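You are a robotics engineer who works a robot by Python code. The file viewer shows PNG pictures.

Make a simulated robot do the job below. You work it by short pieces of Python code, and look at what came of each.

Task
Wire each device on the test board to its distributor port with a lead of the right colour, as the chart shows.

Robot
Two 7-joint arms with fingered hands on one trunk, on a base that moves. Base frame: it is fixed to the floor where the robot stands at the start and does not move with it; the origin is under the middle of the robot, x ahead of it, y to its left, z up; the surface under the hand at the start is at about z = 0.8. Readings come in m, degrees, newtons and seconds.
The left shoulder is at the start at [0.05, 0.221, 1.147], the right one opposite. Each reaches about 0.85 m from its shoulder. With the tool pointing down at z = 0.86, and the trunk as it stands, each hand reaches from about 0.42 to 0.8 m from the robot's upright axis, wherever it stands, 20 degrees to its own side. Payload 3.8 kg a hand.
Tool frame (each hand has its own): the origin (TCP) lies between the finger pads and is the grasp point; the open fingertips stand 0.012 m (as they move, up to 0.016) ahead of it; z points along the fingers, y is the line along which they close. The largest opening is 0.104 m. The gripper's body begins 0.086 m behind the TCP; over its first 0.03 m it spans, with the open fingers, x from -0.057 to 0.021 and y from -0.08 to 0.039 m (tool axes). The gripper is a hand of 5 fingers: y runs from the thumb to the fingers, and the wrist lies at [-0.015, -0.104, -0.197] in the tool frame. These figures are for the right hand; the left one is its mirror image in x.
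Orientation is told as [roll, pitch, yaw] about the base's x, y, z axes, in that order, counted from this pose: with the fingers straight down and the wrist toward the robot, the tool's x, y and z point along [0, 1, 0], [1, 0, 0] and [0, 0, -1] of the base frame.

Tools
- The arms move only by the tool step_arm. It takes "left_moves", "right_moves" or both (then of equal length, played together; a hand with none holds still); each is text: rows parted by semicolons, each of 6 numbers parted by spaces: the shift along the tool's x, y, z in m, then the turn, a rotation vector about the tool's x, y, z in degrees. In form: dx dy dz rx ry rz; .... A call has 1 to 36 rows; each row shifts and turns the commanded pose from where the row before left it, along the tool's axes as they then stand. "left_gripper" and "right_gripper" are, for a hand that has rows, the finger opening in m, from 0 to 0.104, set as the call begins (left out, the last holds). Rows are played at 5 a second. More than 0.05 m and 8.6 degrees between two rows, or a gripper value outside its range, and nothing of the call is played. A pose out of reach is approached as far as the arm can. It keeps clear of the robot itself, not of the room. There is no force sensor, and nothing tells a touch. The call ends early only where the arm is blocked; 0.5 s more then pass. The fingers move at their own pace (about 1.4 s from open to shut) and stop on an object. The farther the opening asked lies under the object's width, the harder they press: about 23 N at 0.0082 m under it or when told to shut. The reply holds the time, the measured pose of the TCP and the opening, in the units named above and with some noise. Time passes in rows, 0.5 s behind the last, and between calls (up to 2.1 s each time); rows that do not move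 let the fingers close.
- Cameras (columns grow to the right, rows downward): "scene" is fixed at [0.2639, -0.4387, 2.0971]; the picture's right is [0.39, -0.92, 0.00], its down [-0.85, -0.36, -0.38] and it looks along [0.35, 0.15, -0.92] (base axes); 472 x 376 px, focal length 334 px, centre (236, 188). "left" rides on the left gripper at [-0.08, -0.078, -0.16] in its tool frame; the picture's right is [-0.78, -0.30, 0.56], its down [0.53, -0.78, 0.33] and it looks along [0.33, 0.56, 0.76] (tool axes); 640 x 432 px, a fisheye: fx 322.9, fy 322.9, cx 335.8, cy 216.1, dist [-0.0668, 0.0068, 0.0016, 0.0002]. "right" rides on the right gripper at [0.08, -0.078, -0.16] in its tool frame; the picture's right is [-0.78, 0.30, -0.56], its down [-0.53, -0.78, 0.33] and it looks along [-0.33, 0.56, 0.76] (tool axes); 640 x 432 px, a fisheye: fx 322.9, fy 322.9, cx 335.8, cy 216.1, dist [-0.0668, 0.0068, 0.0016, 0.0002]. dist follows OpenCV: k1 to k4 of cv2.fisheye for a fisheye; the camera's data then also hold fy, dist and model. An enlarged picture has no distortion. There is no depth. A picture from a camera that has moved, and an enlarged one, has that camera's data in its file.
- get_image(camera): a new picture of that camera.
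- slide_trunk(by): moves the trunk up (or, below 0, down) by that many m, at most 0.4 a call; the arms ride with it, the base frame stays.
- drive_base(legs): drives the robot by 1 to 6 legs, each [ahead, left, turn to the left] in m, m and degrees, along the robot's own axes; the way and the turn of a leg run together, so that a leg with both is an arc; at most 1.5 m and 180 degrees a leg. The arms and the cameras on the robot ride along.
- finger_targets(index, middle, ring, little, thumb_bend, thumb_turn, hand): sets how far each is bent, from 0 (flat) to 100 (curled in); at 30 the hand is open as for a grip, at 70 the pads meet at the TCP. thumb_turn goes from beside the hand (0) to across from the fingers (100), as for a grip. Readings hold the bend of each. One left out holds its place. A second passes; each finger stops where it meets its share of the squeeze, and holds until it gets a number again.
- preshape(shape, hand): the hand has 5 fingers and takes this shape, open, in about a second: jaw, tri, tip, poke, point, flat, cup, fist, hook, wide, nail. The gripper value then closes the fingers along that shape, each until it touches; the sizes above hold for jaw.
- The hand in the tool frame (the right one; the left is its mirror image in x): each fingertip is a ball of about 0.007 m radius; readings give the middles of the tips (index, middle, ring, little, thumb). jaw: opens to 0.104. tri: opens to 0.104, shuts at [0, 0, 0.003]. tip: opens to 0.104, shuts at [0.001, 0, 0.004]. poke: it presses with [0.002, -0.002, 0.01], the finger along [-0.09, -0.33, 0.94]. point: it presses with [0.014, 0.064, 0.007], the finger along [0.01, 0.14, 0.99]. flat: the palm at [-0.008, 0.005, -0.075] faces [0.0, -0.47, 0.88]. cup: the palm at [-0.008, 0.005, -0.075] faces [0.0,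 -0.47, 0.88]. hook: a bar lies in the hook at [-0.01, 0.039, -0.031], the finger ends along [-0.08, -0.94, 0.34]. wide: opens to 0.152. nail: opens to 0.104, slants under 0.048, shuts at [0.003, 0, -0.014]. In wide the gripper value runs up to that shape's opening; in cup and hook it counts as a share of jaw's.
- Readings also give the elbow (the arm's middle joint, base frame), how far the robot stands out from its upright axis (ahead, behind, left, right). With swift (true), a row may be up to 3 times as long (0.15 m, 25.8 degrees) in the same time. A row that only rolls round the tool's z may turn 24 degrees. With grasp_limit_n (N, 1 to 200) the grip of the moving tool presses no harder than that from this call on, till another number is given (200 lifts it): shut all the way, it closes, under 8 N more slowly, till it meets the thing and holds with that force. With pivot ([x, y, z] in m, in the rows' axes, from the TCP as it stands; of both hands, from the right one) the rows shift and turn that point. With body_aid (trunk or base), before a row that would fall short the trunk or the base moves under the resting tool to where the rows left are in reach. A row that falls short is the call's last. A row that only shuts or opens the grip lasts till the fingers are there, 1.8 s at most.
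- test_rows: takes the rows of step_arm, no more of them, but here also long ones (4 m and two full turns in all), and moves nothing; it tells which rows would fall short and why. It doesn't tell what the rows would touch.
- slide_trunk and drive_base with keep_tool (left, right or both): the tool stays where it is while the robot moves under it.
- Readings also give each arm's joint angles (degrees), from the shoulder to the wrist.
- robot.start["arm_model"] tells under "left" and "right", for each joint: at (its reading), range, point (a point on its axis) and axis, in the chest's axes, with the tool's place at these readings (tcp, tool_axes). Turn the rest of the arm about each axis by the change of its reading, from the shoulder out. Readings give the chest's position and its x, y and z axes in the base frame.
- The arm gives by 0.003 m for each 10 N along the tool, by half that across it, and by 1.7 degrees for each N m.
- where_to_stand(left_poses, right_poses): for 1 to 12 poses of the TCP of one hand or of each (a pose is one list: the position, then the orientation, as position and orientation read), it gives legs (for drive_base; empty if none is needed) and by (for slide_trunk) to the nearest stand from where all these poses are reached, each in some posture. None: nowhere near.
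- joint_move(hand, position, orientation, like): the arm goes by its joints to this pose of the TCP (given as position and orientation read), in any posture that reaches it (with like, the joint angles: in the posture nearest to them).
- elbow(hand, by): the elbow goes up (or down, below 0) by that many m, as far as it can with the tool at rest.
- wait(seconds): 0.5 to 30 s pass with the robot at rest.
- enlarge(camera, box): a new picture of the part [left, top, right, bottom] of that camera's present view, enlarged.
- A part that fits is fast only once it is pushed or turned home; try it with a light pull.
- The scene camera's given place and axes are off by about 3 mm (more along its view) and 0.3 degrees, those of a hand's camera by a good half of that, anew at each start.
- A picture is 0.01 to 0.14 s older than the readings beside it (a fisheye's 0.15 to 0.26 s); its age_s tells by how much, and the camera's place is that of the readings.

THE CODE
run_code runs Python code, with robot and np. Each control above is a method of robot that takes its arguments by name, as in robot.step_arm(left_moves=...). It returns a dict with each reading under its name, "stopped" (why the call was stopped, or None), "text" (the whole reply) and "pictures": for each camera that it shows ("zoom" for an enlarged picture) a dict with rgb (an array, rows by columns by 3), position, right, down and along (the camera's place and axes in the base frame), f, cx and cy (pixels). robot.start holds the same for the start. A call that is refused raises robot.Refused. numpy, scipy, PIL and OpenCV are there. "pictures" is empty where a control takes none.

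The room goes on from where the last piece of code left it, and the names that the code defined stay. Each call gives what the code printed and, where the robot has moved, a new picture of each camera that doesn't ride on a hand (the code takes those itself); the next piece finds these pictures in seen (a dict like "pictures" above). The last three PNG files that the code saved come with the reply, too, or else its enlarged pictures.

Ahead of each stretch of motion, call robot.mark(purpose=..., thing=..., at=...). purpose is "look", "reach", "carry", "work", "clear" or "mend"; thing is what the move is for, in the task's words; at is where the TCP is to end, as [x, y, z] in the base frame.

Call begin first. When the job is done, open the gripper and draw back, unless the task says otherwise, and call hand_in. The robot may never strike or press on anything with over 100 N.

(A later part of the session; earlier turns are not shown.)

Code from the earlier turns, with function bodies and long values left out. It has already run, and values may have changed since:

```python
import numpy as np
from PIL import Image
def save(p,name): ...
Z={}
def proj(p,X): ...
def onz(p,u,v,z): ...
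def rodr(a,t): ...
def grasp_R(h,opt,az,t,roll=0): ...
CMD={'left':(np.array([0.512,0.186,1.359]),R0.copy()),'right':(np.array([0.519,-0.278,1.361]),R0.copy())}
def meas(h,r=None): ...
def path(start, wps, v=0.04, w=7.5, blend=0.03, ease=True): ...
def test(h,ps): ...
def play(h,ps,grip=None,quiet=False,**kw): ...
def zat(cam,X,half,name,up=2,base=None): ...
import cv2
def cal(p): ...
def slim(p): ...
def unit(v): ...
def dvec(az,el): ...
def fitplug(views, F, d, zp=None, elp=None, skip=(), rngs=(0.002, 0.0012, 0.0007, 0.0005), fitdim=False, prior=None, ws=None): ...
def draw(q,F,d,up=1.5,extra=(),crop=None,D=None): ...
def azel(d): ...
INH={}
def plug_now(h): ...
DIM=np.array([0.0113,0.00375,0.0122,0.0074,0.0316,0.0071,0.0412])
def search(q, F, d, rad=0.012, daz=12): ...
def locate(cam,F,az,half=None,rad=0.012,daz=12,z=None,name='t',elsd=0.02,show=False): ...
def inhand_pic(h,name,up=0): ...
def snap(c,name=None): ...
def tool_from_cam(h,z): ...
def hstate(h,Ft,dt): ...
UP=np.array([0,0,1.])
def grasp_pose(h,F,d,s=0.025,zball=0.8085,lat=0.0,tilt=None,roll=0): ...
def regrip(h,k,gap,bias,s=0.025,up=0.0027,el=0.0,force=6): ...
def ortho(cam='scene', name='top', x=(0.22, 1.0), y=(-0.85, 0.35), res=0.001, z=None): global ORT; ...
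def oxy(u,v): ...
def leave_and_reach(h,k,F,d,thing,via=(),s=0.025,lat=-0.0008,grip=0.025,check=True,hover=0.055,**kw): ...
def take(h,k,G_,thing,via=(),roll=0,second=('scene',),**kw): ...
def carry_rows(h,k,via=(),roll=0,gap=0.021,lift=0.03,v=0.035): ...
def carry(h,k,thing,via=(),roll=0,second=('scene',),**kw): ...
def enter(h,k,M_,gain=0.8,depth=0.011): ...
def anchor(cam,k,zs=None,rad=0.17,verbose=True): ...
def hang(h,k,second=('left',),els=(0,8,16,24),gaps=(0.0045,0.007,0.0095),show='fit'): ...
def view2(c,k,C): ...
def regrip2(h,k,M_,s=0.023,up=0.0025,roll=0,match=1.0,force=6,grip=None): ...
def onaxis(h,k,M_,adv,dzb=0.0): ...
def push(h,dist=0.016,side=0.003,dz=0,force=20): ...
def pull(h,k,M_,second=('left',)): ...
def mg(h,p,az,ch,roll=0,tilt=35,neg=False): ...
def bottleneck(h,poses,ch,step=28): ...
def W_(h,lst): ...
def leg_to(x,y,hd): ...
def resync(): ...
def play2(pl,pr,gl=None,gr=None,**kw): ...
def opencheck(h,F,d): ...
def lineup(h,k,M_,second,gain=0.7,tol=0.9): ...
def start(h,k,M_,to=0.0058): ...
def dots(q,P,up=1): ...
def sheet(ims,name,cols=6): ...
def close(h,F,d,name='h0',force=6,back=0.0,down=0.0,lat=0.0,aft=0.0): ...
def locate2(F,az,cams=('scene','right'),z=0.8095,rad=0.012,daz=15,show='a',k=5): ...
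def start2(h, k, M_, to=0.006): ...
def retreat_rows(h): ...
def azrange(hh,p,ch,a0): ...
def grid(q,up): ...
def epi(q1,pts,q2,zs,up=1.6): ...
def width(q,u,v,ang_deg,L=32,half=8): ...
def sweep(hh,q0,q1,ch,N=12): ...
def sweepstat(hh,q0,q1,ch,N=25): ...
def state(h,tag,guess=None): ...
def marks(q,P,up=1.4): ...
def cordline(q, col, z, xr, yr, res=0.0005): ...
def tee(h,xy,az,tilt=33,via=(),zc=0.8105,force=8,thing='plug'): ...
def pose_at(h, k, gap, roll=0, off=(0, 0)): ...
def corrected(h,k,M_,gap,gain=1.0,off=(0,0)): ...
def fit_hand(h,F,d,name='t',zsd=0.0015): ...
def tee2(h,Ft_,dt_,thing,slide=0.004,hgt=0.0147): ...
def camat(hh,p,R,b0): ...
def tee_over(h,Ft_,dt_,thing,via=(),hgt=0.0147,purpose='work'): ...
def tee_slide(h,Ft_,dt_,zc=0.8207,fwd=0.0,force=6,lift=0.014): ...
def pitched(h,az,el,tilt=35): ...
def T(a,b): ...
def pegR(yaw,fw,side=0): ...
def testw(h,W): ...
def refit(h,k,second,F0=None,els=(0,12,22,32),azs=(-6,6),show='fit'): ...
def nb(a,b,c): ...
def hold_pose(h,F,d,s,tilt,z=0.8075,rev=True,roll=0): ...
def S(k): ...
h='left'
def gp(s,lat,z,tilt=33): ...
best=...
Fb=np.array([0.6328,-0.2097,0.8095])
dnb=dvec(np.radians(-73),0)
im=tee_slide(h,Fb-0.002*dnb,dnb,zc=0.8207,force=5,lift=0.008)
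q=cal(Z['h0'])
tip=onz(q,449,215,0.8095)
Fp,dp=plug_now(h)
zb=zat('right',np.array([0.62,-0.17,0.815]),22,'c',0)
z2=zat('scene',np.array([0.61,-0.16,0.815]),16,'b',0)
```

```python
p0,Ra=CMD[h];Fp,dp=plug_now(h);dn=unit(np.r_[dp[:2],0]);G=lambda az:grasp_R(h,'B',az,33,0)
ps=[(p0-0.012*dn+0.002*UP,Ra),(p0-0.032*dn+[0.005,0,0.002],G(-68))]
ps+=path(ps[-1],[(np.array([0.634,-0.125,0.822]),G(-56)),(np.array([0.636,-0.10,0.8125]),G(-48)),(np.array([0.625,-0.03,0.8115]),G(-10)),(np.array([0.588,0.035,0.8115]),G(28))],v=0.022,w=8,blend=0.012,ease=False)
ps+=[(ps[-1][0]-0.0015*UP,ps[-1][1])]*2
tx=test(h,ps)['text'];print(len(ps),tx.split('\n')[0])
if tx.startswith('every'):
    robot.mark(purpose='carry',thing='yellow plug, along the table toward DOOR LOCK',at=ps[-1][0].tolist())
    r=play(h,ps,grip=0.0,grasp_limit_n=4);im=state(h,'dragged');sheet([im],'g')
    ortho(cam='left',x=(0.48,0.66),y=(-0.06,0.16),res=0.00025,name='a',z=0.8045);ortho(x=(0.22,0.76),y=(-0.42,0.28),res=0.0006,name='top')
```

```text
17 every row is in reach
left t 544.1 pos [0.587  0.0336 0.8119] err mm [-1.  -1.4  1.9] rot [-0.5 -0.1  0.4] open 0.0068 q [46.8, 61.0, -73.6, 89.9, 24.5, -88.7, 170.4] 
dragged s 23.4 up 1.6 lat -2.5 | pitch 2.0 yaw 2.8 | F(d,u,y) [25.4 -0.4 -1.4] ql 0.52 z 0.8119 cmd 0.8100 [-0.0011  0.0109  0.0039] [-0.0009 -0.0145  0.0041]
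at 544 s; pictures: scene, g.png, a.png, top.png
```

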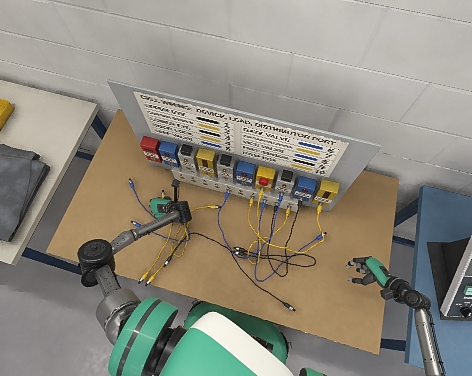

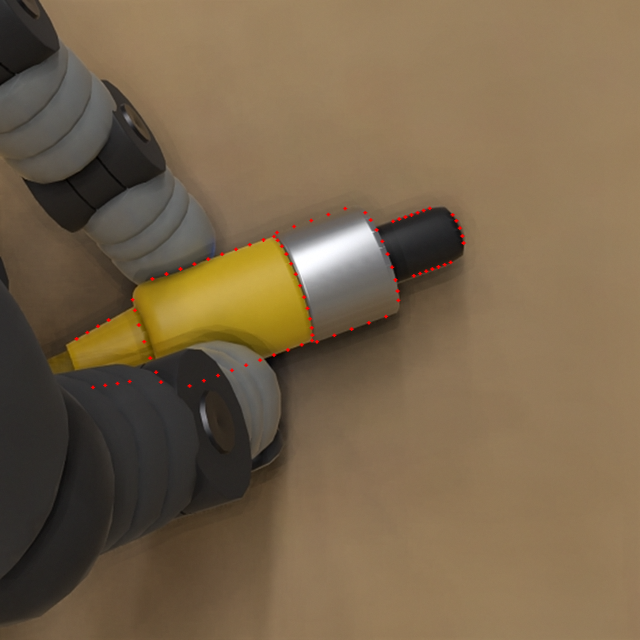

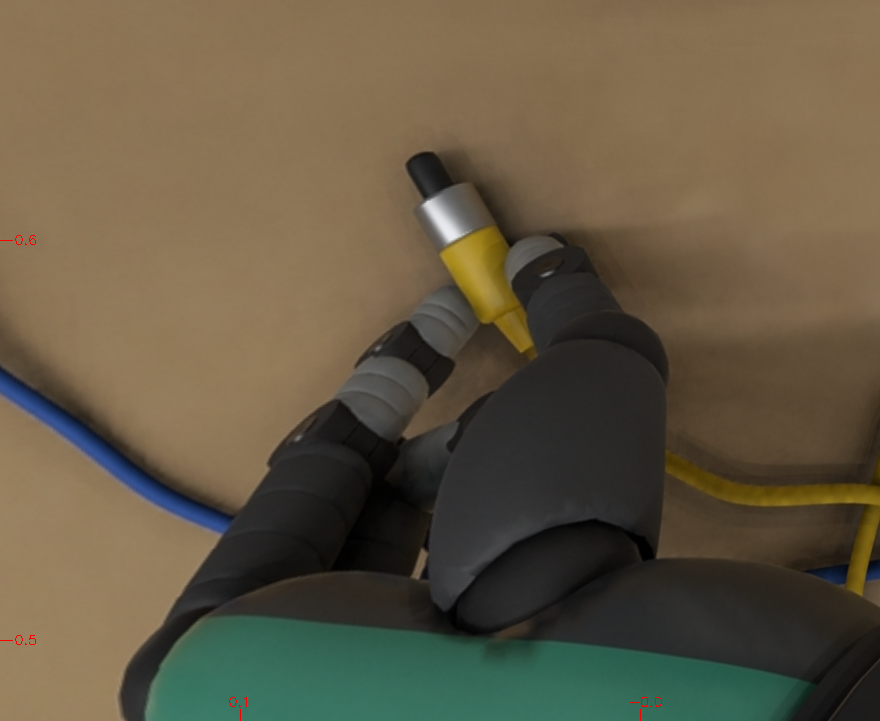

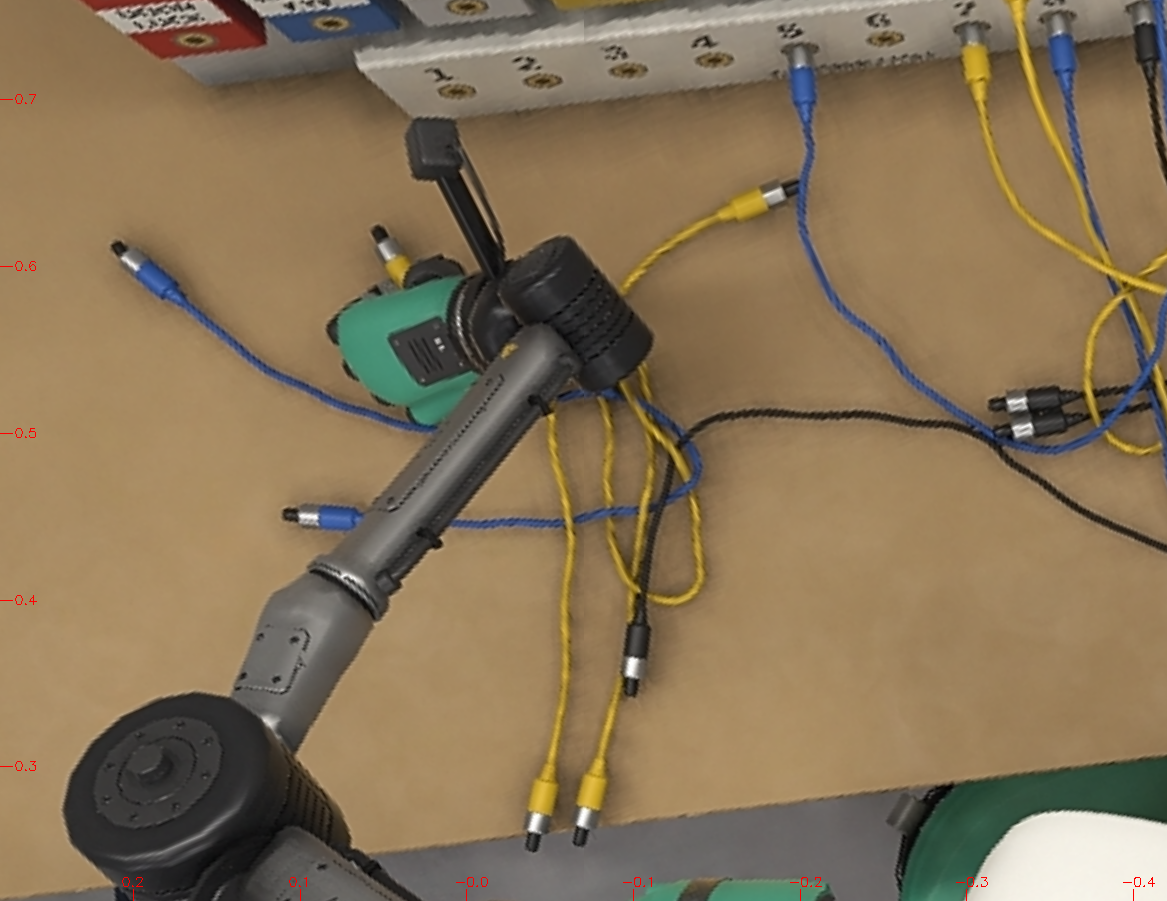

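```python
qa=cal(zat('left',np.array([0.54,0.12,0.8045]),60,'t',0));qs=cal(zat('scene',np.array([0.54,0.12,0.8045]),16,'t',0))
for yr in[(0.103,0.113),(0.113,0.123),(0.123,0.133),(0.133,0.143)]:
    a=cordline(qa,'b',0.8045,(0.51,0.58),yr);b=cordline(qs,'b',0.8045,(0.51,0.58),yr);print(yr,np.round(a[0],4),np.round(np.degrees(np.arctan(a[1][1]/a[1][0]))),np.round(b[0],4))
for az in(10,20):
    R1=grasp_R(h,'B',az,33,0);print(az,test(h,path(CMD[h],[(np.array([0.538,0.118,0.825]),R1),(np.array([0.538,0.118,0.811]),R1)],v=0.025))['text'].split('\n')[0])
```

```text
(0.103, 0.113) [0.5308 0.1082] 64.0 [0.5325 0.108 ]
(0.113, 0.123) [0.5352 0.1179] 54.0 [0.5371 0.1178]
(0.123, 0.133) [0.5418 0.1281] 45.0 [0.5437 0.1281]
(0.133, 0.143) [0.5493 0.1377] 43.0 [0.5517 0.1378]
10 every row is in reach
20 every row is in reach
at 544 s; pictures: scene, 2115_zoom.png, 2117_zoom.png
```

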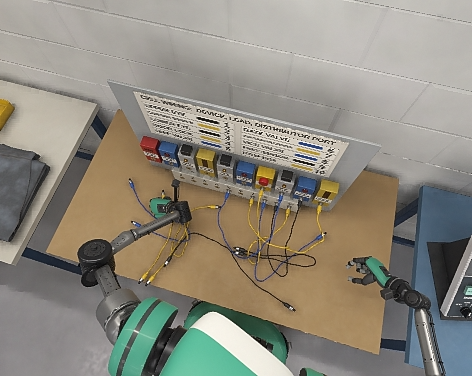

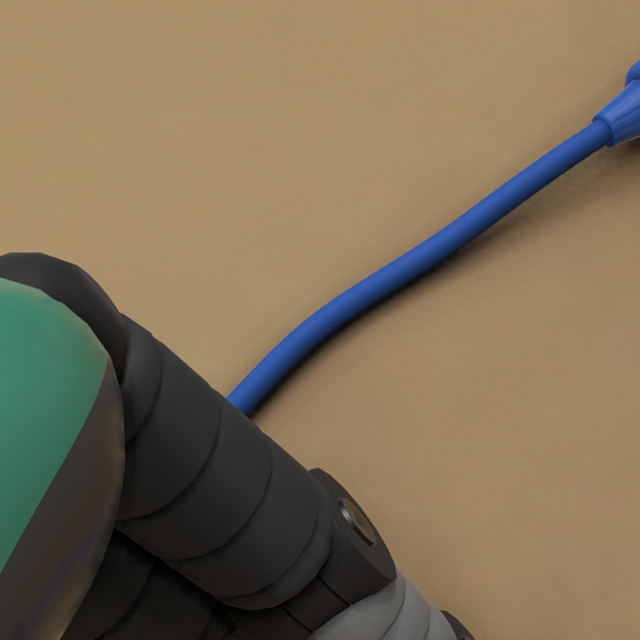

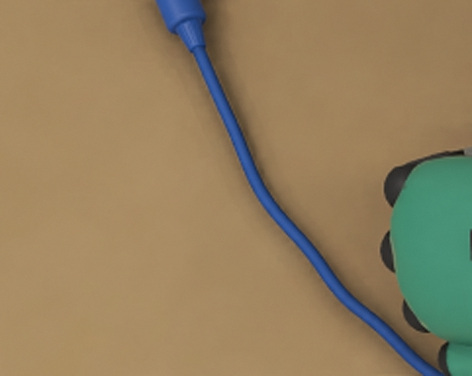

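```python
def tee3(h,xy,az,thing,via=None,zc=0.8100,tilt=33,v=0.025,hop=0.012):
    Ft,dt=INH[h];c=np.array([0,0,0.0035]);Gt=Ft-((Ft-c)@dt)*dt;Rg=grasp_R(h,'B',az,tilt,0);dc=Rg@dt;Rg=rodr([0,0,1],np.radians(az)-np.arctan2(dc[1],dc[0]))@Rg
    p0,Ra=CMD[h];pc,_=tool_from_cam(h,Z['h0']);bias=np.clip(pc-meas(h)[0],-0.003,0.003)*[0.7,0.7,0];p=np.r_[xy,0]-Rg@Gt-bias;p[2]=0.8155;print('bias',bias)
    ps=path(CMD[h],(via if via is not None else [(np.r_[p0[:2],max(p0[2],0.8155+hop)],Ra)])+[(p+hop*UP,Rg)],v=v,w=7,blend=0.012,ease=False)+[(p+0.005*UP,Rg),(p+0.001*UP,Rg)]
    tx=test(h,ps)['text']
    if not tx.startswith('every'):print(tx);return
    robot.mark(purpose='work',thing=thing+', rested on a cord to grip it deeper',at=p.tolist())
    play(h,ps,quiet=True);p2=np.r_[p[:2],zc]
    play(h,[(0.5*(p+p2),Rg),(p2,Rg),(p2,Rg)],grip=0.0,grasp_limit_n=1.2,quiet=True);im=state(h,'slid');sheet([im],'g')
tee3(h,(0.5335,0.1145),20,'yellow plug')
```

```text
bias [0.0003 0.0011 0.    ]
slid s 23.2 up 1.3 lat -1.4 | pitch 1.8 yaw 3.6 | F(d,u,y) [25.2 -0.8  0. ] ql 0.52 z 0.8123 cmd 0.8100 [-0.0006  0.0118  0.0039] [-0.0016 -0.0135  0.003 ]
at 547 s; pictures: scene, g.png
```

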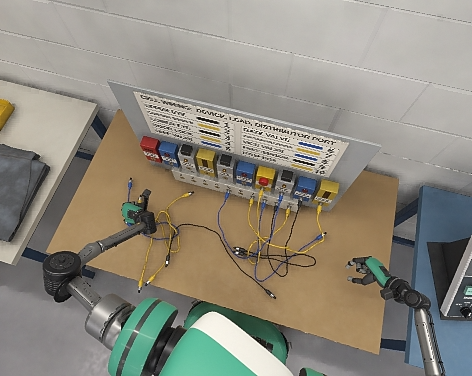

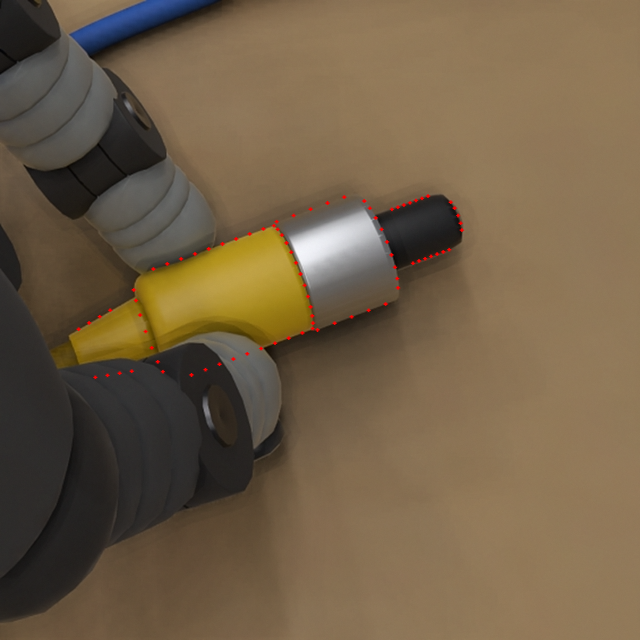

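```python
ortho(x=(0.22,0.76),y=(-0.42,0.32),res=0.0006,name='top');q,_=snap('left','l')
```

```text
at 547 s; pictures: top.png, l.png
```

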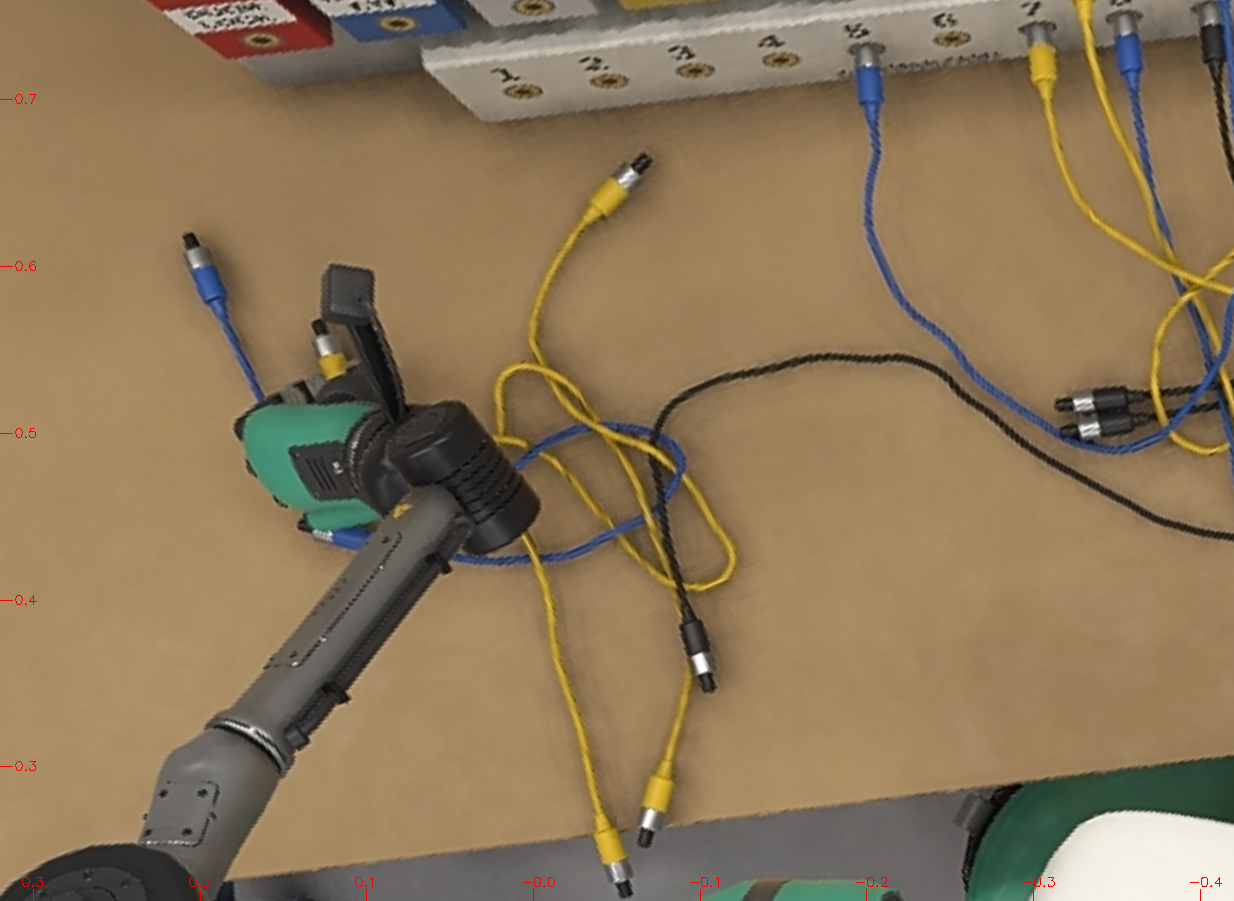

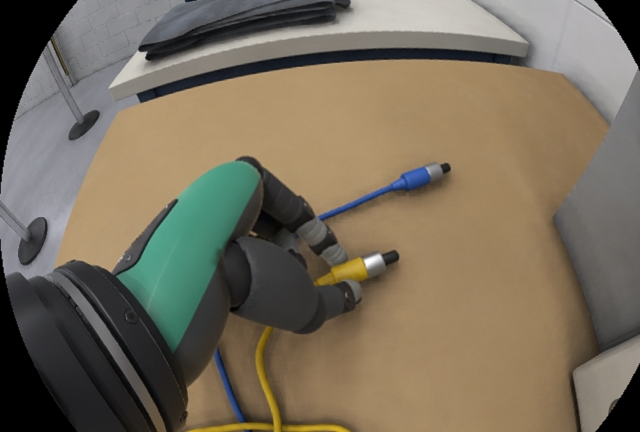

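```python
Fb,db,_,i2,_=locate('left',np.array([0.609,0.203]),22,rad=0.012,daz=12)
dnb=unit(np.r_[db[:2],0]);lf=np.array([-dnb[1],dnb[0],0]);pt=Fb-0.026*dnb-0.038*lf;pt[2]=0.8115;R1=grasp_R(h,'B',azel(db)[0]-8,33,0)
ps=path(CMD[h],[(pt,R1)],v=0.02,w=6);ps=[(np.r_[p[:2],0.8115],R) for p,R in ps]+[(pt-0.0015*UP,R1)]
tx=test(h,ps+path(ps[-1],[(Fb-0.022*dnb+0.02*UP,grasp_R(h,'B',azel(db)[0]-3,34,0))]))['text'];print(len(ps),tx.split('\n')[0])
if tx.startswith('every'):
    robot.mark(purpose='carry',thing='yellow plug, along the table to a plug to rest it on',at=pt.tolist())
    r=play(h,ps,grip=0.0,grasp_limit_n=4);im=state(h,'beside');Fb,db,_,i2,_=locate('left',Fb,azel(db)[0],rad=0.03,daz=24);sheet([im,i2],'g',2)
    ortho(x=(0.22,0.76),y=(-0.42,0.32),res=0.0006,name='top')
```

```text
left F [0.6072 0.1996 0.8097] [22.6  0.9] ql 0.85
6 every row is in reach
left t 548.2 pos [0.5962 0.153  0.8132] err mm [-1.6 -1.5  3.2] rot [-0.6 -0.1  0.6] open 0.005 q [46.5, 71.4, -75.3, 79.7, 24.9, -60.5, 155.4] 
beside s 23.4 up 1.2 lat -1.9 | pitch 1.8 yaw 4.1 | F(d,u,y) [25.5 -0.9 -0.3] ql 0.52 z 0.8132 cmd 0.8100 [-0.0015  0.0113  0.0052] [-0.001  -0.0131  0.003 ]
left F [0.6089 0.2075 0.8096] [ 1.2 -0.2] ql 0.77
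at 548 s; pictures: scene, g.png, top.png
```

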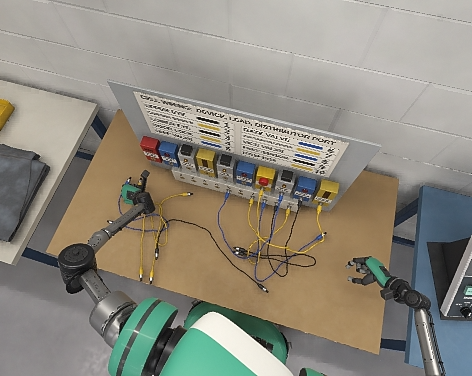

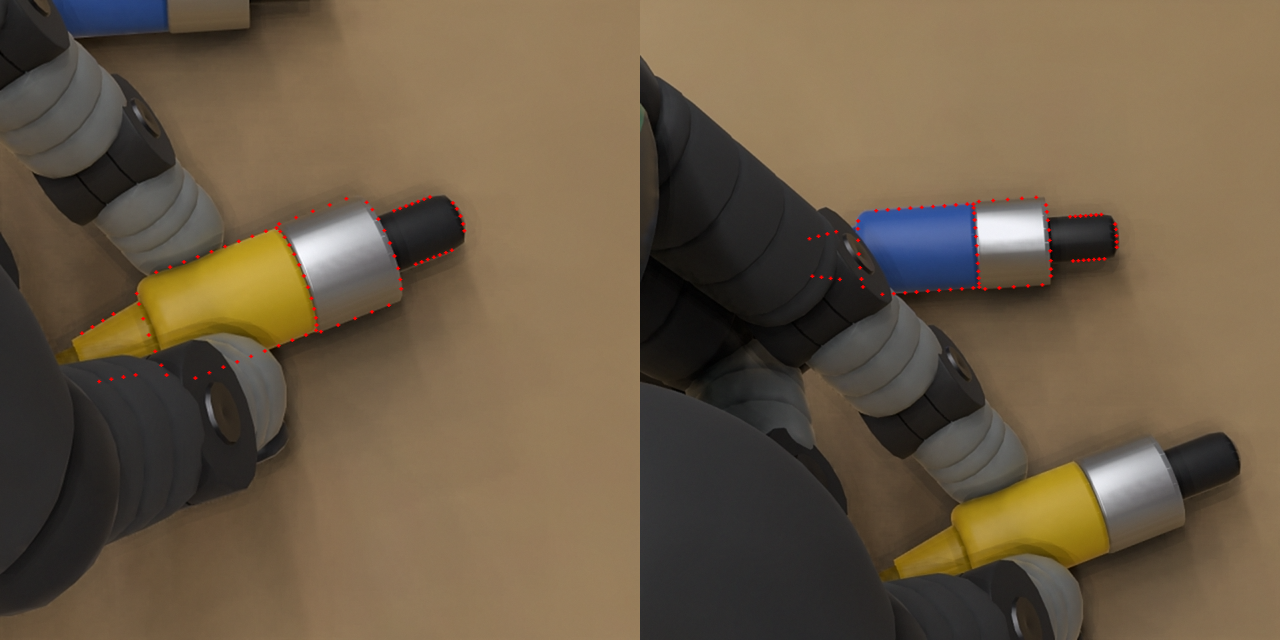

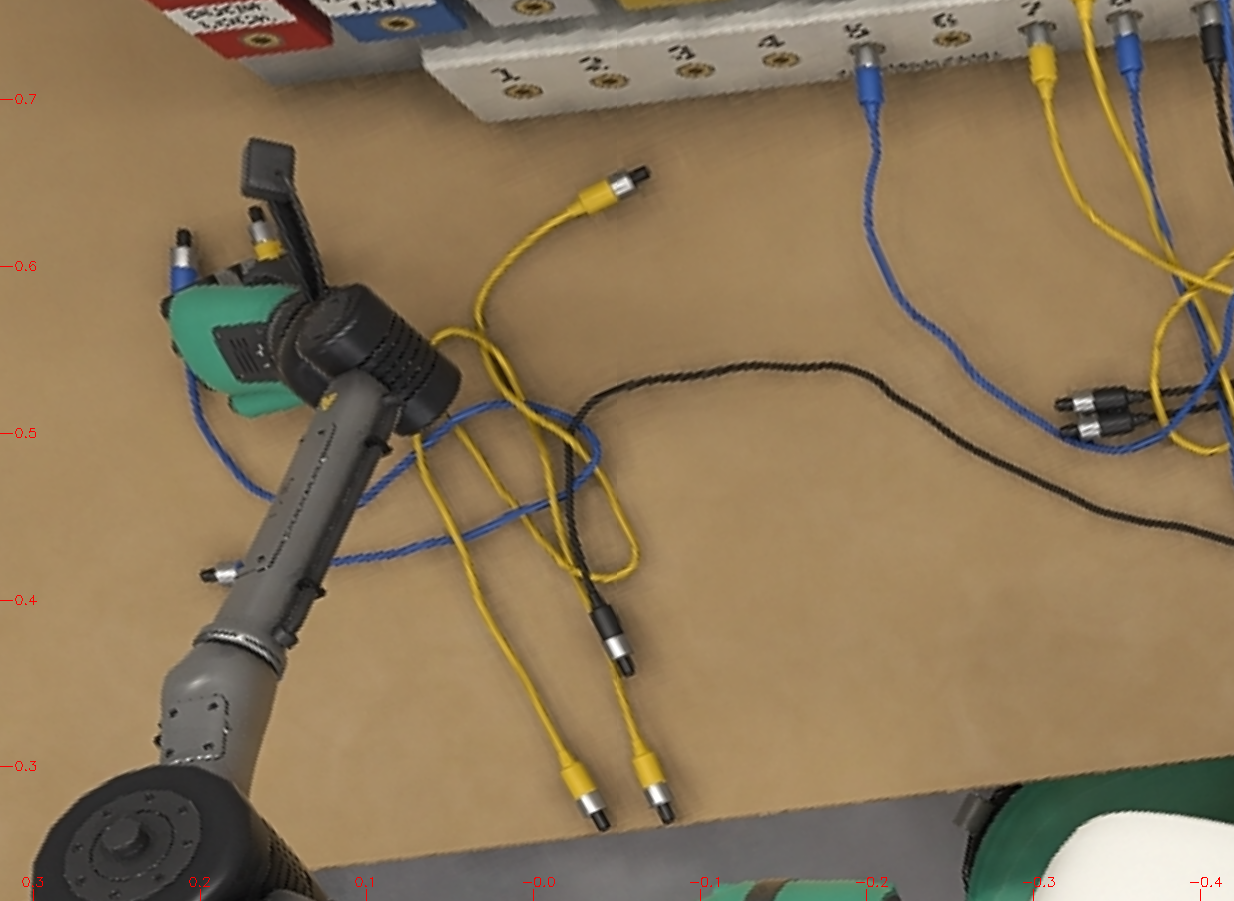

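```python
p0,Ra=CMD[h];Fp_=np.array([0.6075,0.2075,0.8095]);dp_=dvec(np.radians(-6),0)
tee_over(h,Fp_-0.003*dp_,dp_,'yellow plug',via=[(p0+0.022*UP,Ra)])
im=state(h,'over');q=cal(Z['h0']);sheet([im],'g')
```

```text
over s 22.9 up 0.6 lat -1.9 | pitch 0.5 yaw 6.7 | F(d,u,y) [25.  -2.   0.8] ql 0.52 z 0.8365 cmd 0.8379 [-0.001   0.0101  0.0045] [ 0.0003 -0.0128  0.0028]
at 550 s; pictures: scene, g.png
```

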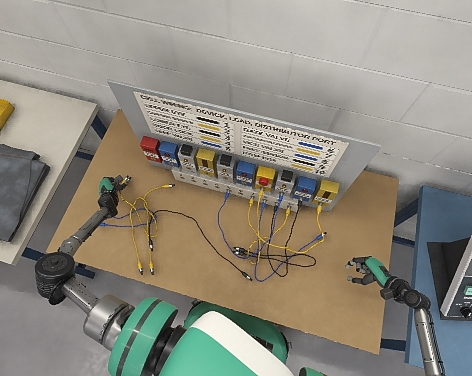

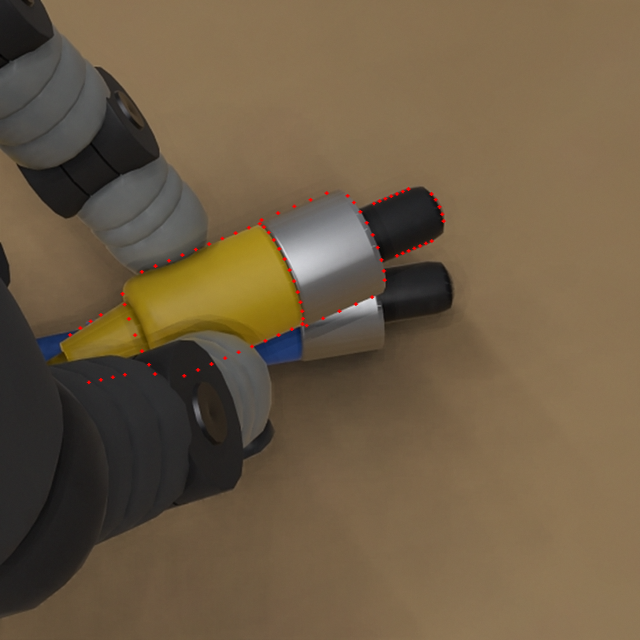

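```python
def fit_tip(q,uv,az0,span=12):
    tip=onz(q,uv[0],uv[1],0.8095);best=None
    for az in np.arange(az0-span,az0+span+1,4):
        d0=dvec(np.radians(az),0);o_=fitplug([q],tip-DIM[0]*d0,d0,zp=(0.8095,0.0002),elp=(0,0.01),rngs=(0.001,0.0007,0.0005))
        if best is None or o_[2]>best[2]:best=o_
    print('partner',best[0],azel(best[1]),'ql %.2f'%best[2]);sheet([draw(q,best[0],best[1],1)],'g');return best[:2]
Fb,db=fit_tip(q,(452,284),-18);Fp,dp=plug_now(h);print('held',Fp,azel(dp))
```

```text
partner [0.6093 0.2118 0.8094] [-18.9  -1. ] ql 0.51
held [0.6019 0.2081 0.8341] [-3.2 -0.4]
at 550 s; pictures: g.png
```

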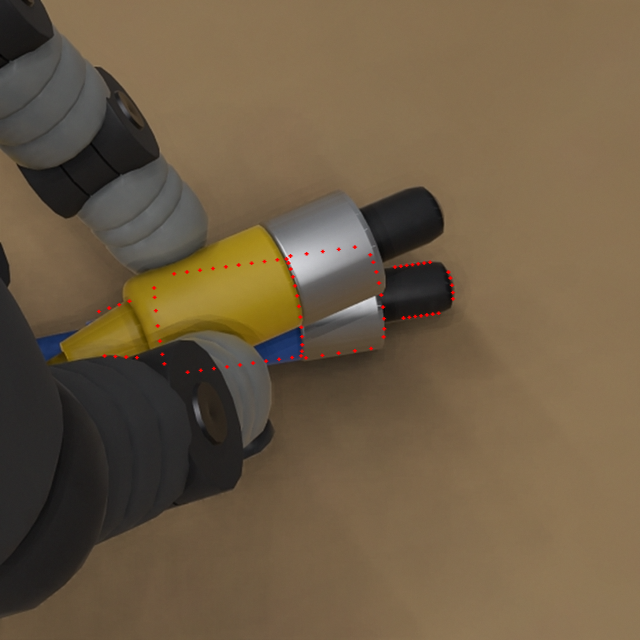

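```python
P=Fb-0.020*unit(np.r_[db[:2],0])+[0,0.0005,0];dn=dvec(np.radians(-18),0)
im=tee_slide(h,P+0.0229*dn,dn,zc=0.8195,force=6,lift=0.012);sheet([im],'g')
```

```text
z 0.8188
lifted s 17.6 up -3.6 lat 0.4 | pitch -3.0 yaw 4.3 | F(d,u,y) [19.3 -7.4  1.7] ql 0.18 z 0.8305 cmd 0.8315 [-0.0012  0.0069  0.003 ] [-0.0008 -0.0074  0.0012]
at 557 s; pictures: scene, g.png
```

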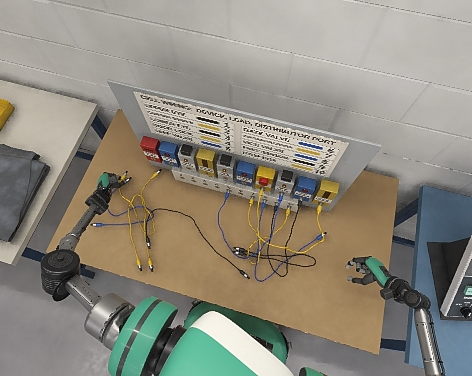

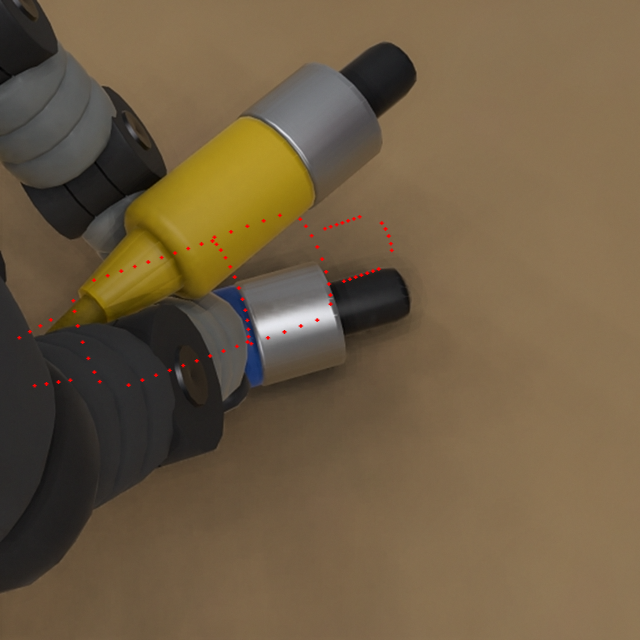

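```python
p0,Ra=CMD[h];R1=rodr([0,0,1],np.radians(8))@Ra;p1=np.r_[p0[:2]+[-0.008,-0.04],0.8125]
robot.mark(purpose='mend',thing='yellow plug, loose in the fingers, down to the table for a new grip',at=p1.tolist())
ps=path(CMD[h],[(np.r_[p1[:2]+[0.001,0.008],0.83],R1),(p1,R1)],v=0.014,w=3,blend=0.008)
play(h,ps,quiet=True);play(h,[(p1,R1)]*2,grip=0.028)
za=zat(h,meas(h)[0]+[0.01,0.005,0],90,'t',0);save(za,'g.png');ortho(x=(0.22,0.76),y=(-0.42,0.32),res=0.0006,name='top')
```

```text
left t 559.6 pos [0.5801 0.1777 0.8121] err mm [-1.3 -2.5 -0.4] rot [-0.4  0.3 -0.1] open 0.0296 q [34.1, 82.0, -70.5, 77.2, 16.2, -22.1, 143.5]
at 560 s; pictures: scene, g.png, top.png
```

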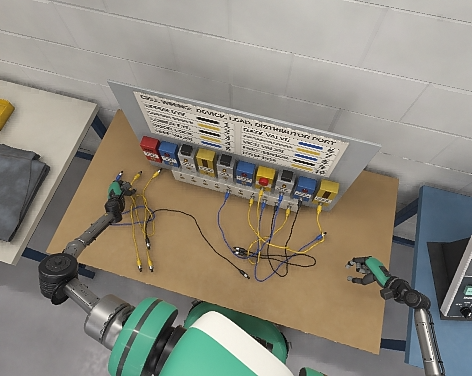

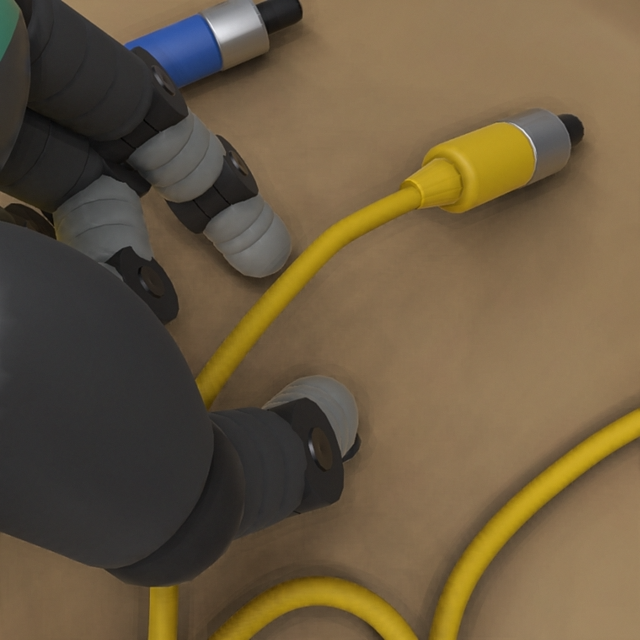

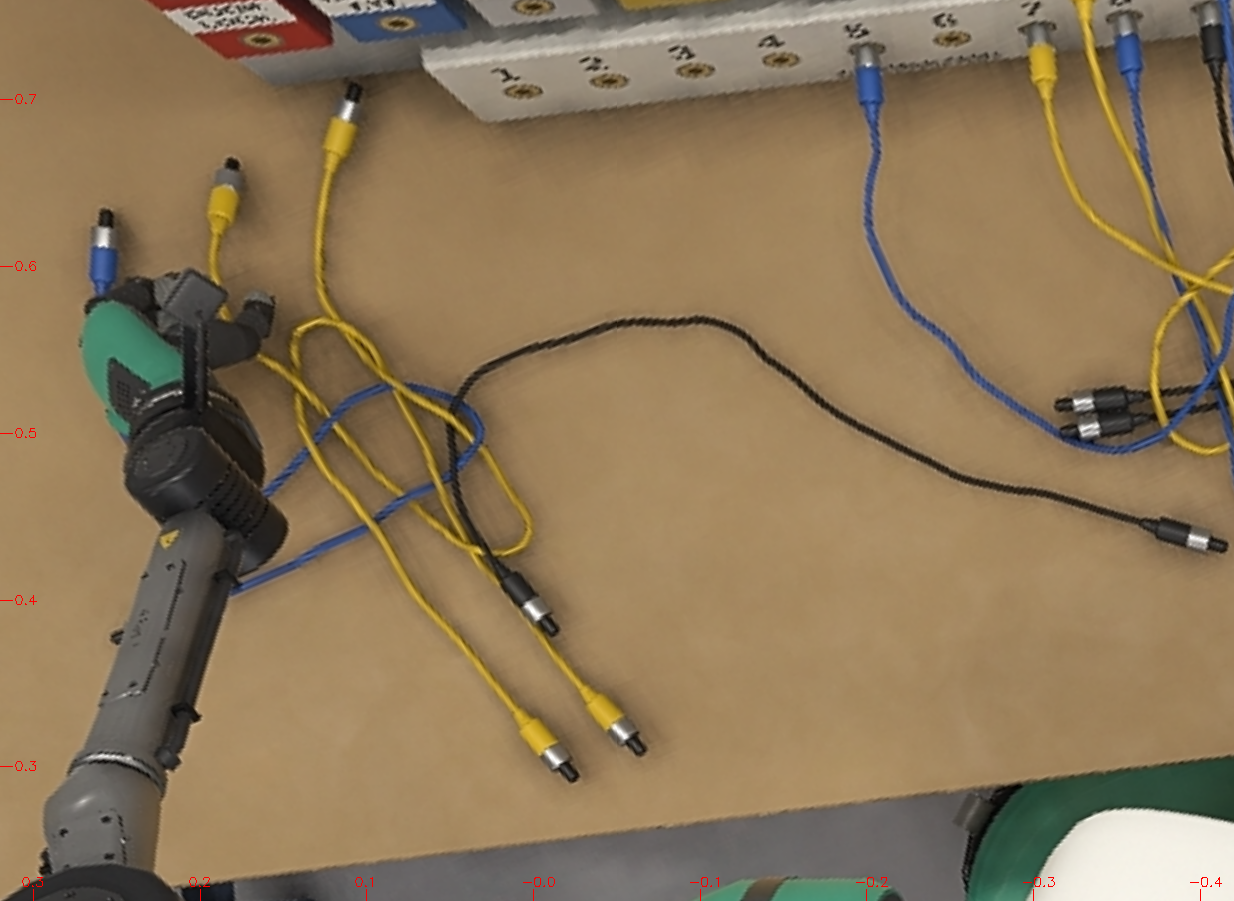

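```python
def locate3(F,az,cams,els=(0,-10,-20,-30),z=0.8095,show='a',k=1):
    F=np.r_[F[:2],z];d0=dvec(np.radians(az),0);V=[]
    for c in cams:
        base=snap(c)[0];C=F-0.015*d0;hf=max(12,np.max([np.abs(proj(base,C+0.045*v)-proj(base,C)).max() for v in np.eye(3)[:2]]));V.append(cal(zat(c,C,hf,'t',0,base)))
    best=None
    for el in els:
        d1=dvec(np.radians(az),np.radians(el));F1,d1=search(V[0],F,d1,0.01,12);o_=fitplug(V,F1,d1,rngs=(0.003,0.002,0.001,0.0006),zp=(z,0.002))
        if best is None or o_[2]>best[2]:best=o_
    F,d,ql=best;print('F',F,azel(d),'ql %.2f'%ql,'z at s22 %.4f'%(F-0.022*d)[2]);sheet([draw(v,F,d,640/v['rgb'].shape[0]) for v in V],show,3);return F,d
F,d=locate3(np.array([0.655,0.181]),-10,('left','scene'))
```

```text
F [0.6534 0.181  0.8091] [ -1.  -20.9] ql 0.54 z at s22 0.8170
at 560 s; pictures: a.png
```

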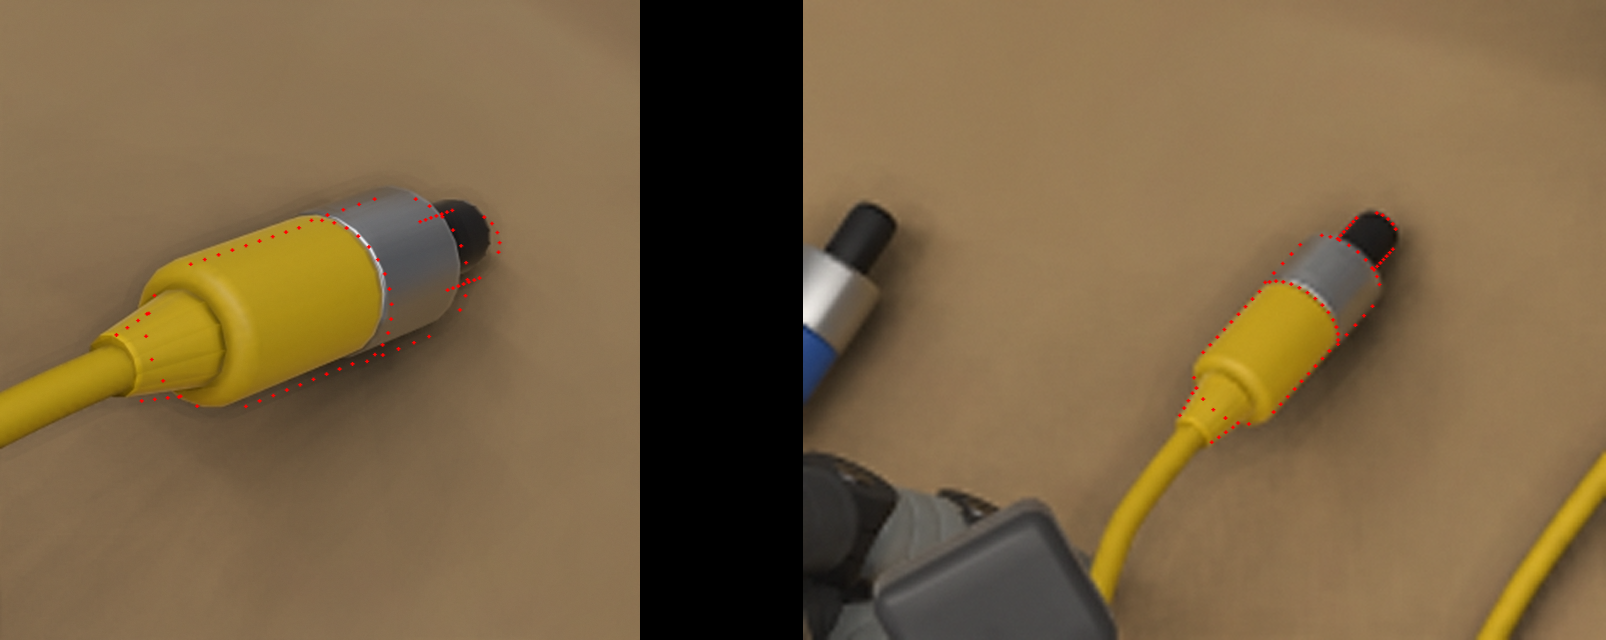

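```python
F=np.array([0.6530,0.1818,0.8091]);d=dvec(np.radians(-2),np.radians(-20.5));u=np.array([np.sin(np.radians(20.5)),0,np.cos(np.radians(20.5))])
Rg=grasp_R(h,'B',-2,28,0);G=F-0.022*d-0.0033*u;pg=G-Rg@np.array([0,0,0.0035]);pg+=[0.001,0.001,0.0005];p0,Ra=CMD[h]
ps=path(CMD[h],[(p0+[0.015,0.003,0.004],Rg),(pg,Rg)],v=0.014,w=4,blend=0.006);tx=test(h,ps)['text'];print(tx.split('\n')[0])
robot.mark(purpose='reach',thing='front plug of a yellow lead',at=pg.tolist())
r=play(h,ps+[ps[-1]],grip=0.026)
def seat(h,F,d,cams=('scene',),zsd=0.0005):
    q=inhand_pic(h,'g0');F1,d1=search(q,F,d,0.007,6);F1,d1,ql=fitplug([q],F1,d1,zp=(F[2],zsd),rngs=(0.002,0.001,0.0006))
    p,R=tool_from_cam(h,Z['g0']);print('open:',hstate(h,R.T@(F1-p),R.T@d1),'ql %.2f'%ql,F1,azel(d1),'tcp',p);sheet([draw(q,F1,d1,1)],'g');return F1,d1
G_=seat(h,F,d)
```

```text
every row is in reach
left t 562.2 pos [0.63   0.1819 0.8174] err mm [-0.6 -1.7  0.1] rot [-0.4  0.   0.1] open 0.0249 q [44.0, 69.6, -67.0, 67.9, 31.0, -44.2, 127.4] 
open: s 29.0 up -1.7 lat -2.5 | pitch 1.4 yaw 2.7 | F(d,u,y) [31.1 -3.8 -1.2] ql 0.39 [0.6622 0.1827 0.8094] [ 0.7 -5.8] tcp [0.6319 0.1849 0.817 ]
at 562 s; pictures: scene, g.png
```

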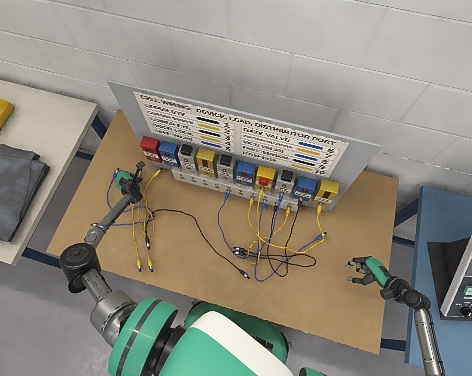

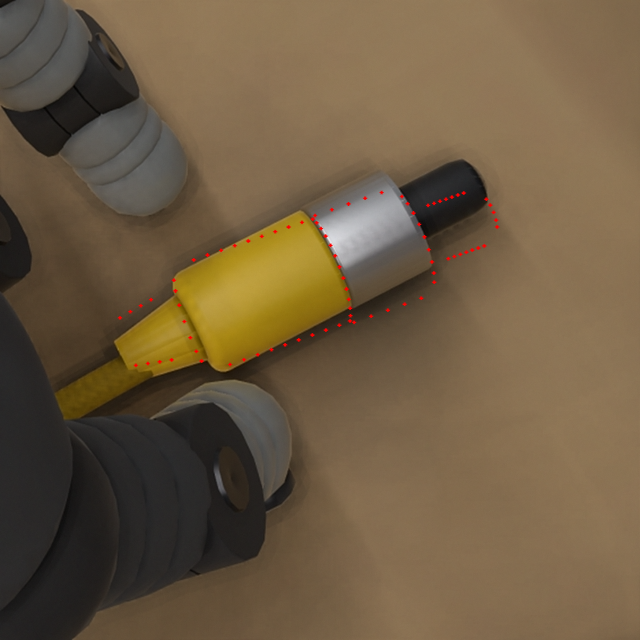

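```python
def seat(h,F,az,els=(0,-7,-14),zsd=0.0004):
    q=inhand_pic(h,'g0');best=None
    for el in els:
        F1,d1=search(q,F,dvec(np.radians(az),np.radians(el)),0.008,12);o_=fitplug([q],F1,d1,zp=(F[2],zsd),rngs=(0.002,0.001,0.0006))
        if best is None or o_[2]>best[2]:best=o_
    F1,d1,ql=best;p,R=tool_from_cam(h,Z['g0']);print('open:',hstate(h,R.T@(F1-p),R.T@d1),'ql %.2f'%ql,F1,azel(d1),'tcp',p);sheet([draw(q,F1,d1,1)],'g');return F1,d1
G_=seat(h,np.array([0.661,0.186,0.8094]),10)
zb=zat('right',np.array([0.62,0.17,0.815]),14,'c',0);save(zb,'c.png');ortho(x=(0.40,0.76),y=(-0.1,0.32),res=0.0004,name='top')
```

```text
open: s 29.8 up -3.2 lat -3.8 | pitch 6.2 yaw 9.6 | F(d,u,y) [32.2 -2.8  1.2] ql 0.80 [0.6634 0.185  0.8101] [ 7.6 -0.9] tcp [0.6318 0.1849 0.817 ]
at 563 s; pictures: g.png, c.png, top.png
```

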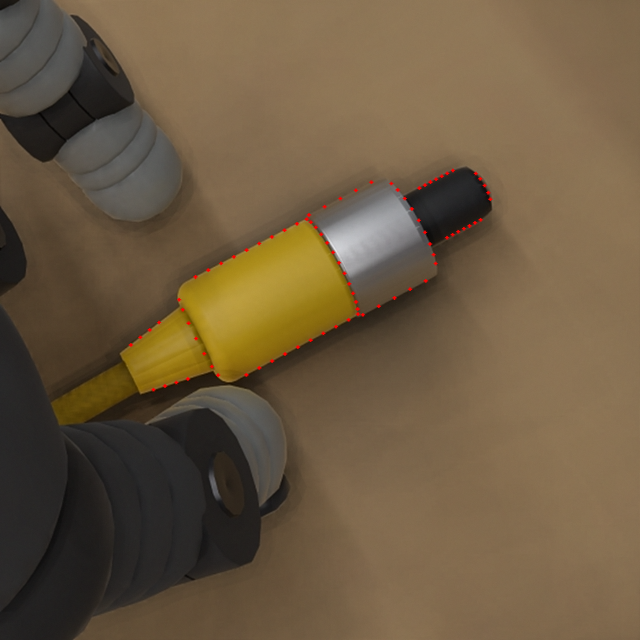

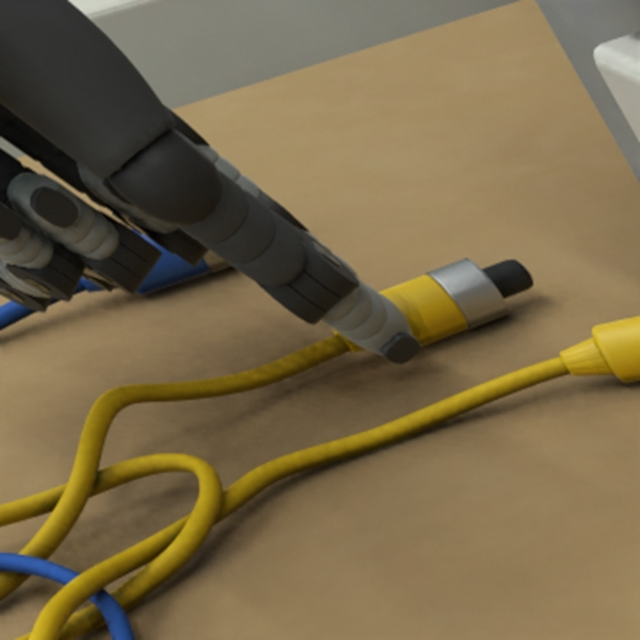

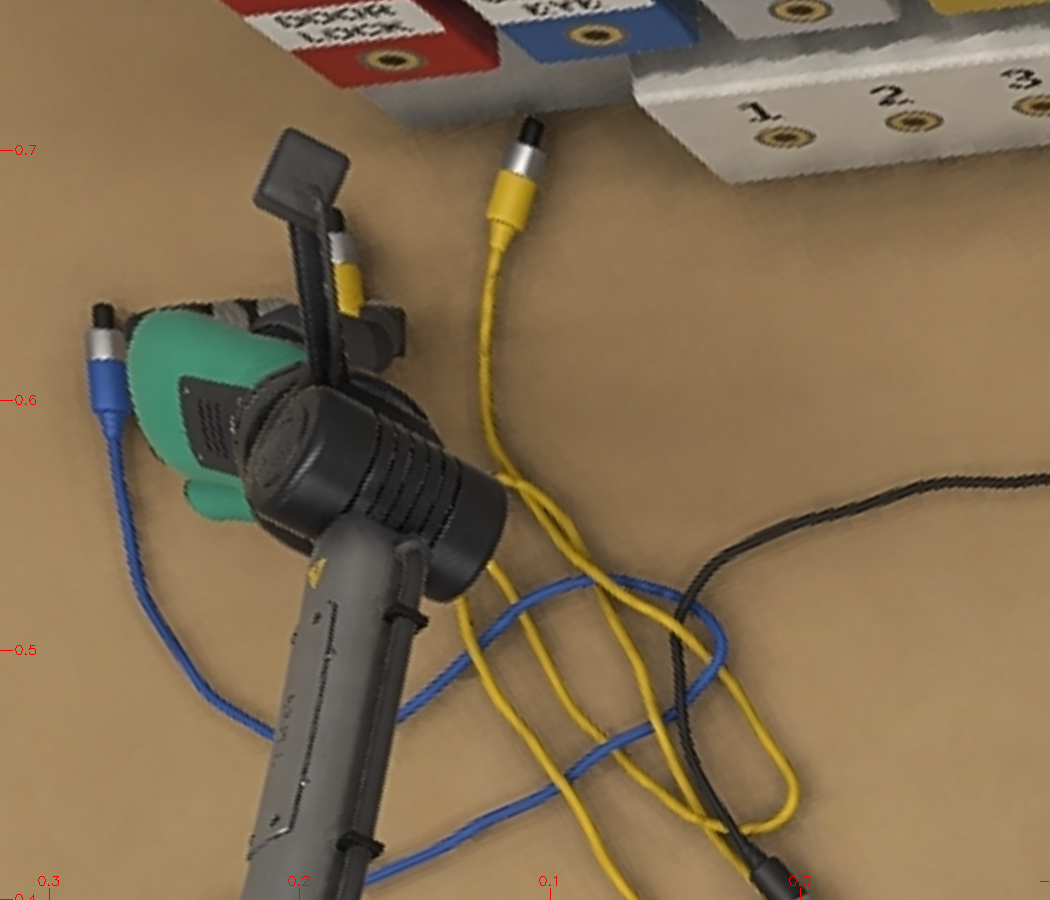

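```python
F,d=G_;pc,_=tool_from_cam(h,Z['g0']);bias=(pc-CMD[h][0])*[1,1,0];print(bias)
pg,Rg=grasp_pose(h,F,unit(np.r_[d[:2],0]),s=0.022,lat=0.001,zball=0.8075,tilt=32);pg=pg-bias
play(h,path(CMD[h],[(pg+0.002*UP,Rg)],v=0.006,w=5,ease=False)+[(pg,Rg)],quiet=True)
play(h,[(pg,Rg)]*2,grip=0.0,grasp_limit_n=4,quiet=True);p,R=meas(h);INH[h]=(R.T@(F-p),R.T@d);im=state(h,'closed');sheet([im],'g')
qa=cal(zat(h,np.array([0.615,0.125,0.8045]),70,'t',0));qs=cal(zat('scene',np.array([0.615,0.125,0.8045]),14,'t',0))
for xr in[(0.595,0.61),(0.61,0.625),(0.625,0.64)]:
    a=cordline(qa,'y',0.8045,xr,(0.11,0.14));b=cordline(qs,'y',0.8045,xr,(0.11,0.14));print(xr,np.round(a[0],4),np.round(np.degrees(np.arctan(a[1][1]/a[1][0]))),round(a[2],4),np.round(b[0],4))
```

```text
[ 0.0012  0.0013 -0.    ]
closed s 22.3 up 0.8 lat -2.8 | pitch 2.5 yaw -1.1 | F(d,u,y) [24.2 -1.1 -3.2] ql 0.54 z 0.8130 cmd 0.8105 [-0.0017  0.0108  0.005 ] [-0.0007 -0.0138  0.0031]
(0.595, 0.61) [0.6024 0.1269] 3.0 0.0013 [0.6072 0.1261]
(0.61, 0.625) [0.6177 0.127 ] -3.0 0.0012 [0.6175 0.1268]
(0.625, 0.64) [0.6325 0.1255] -9.0 0.0013 [0.6325 0.1261]
at 565 s; pictures: scene, g.png
```

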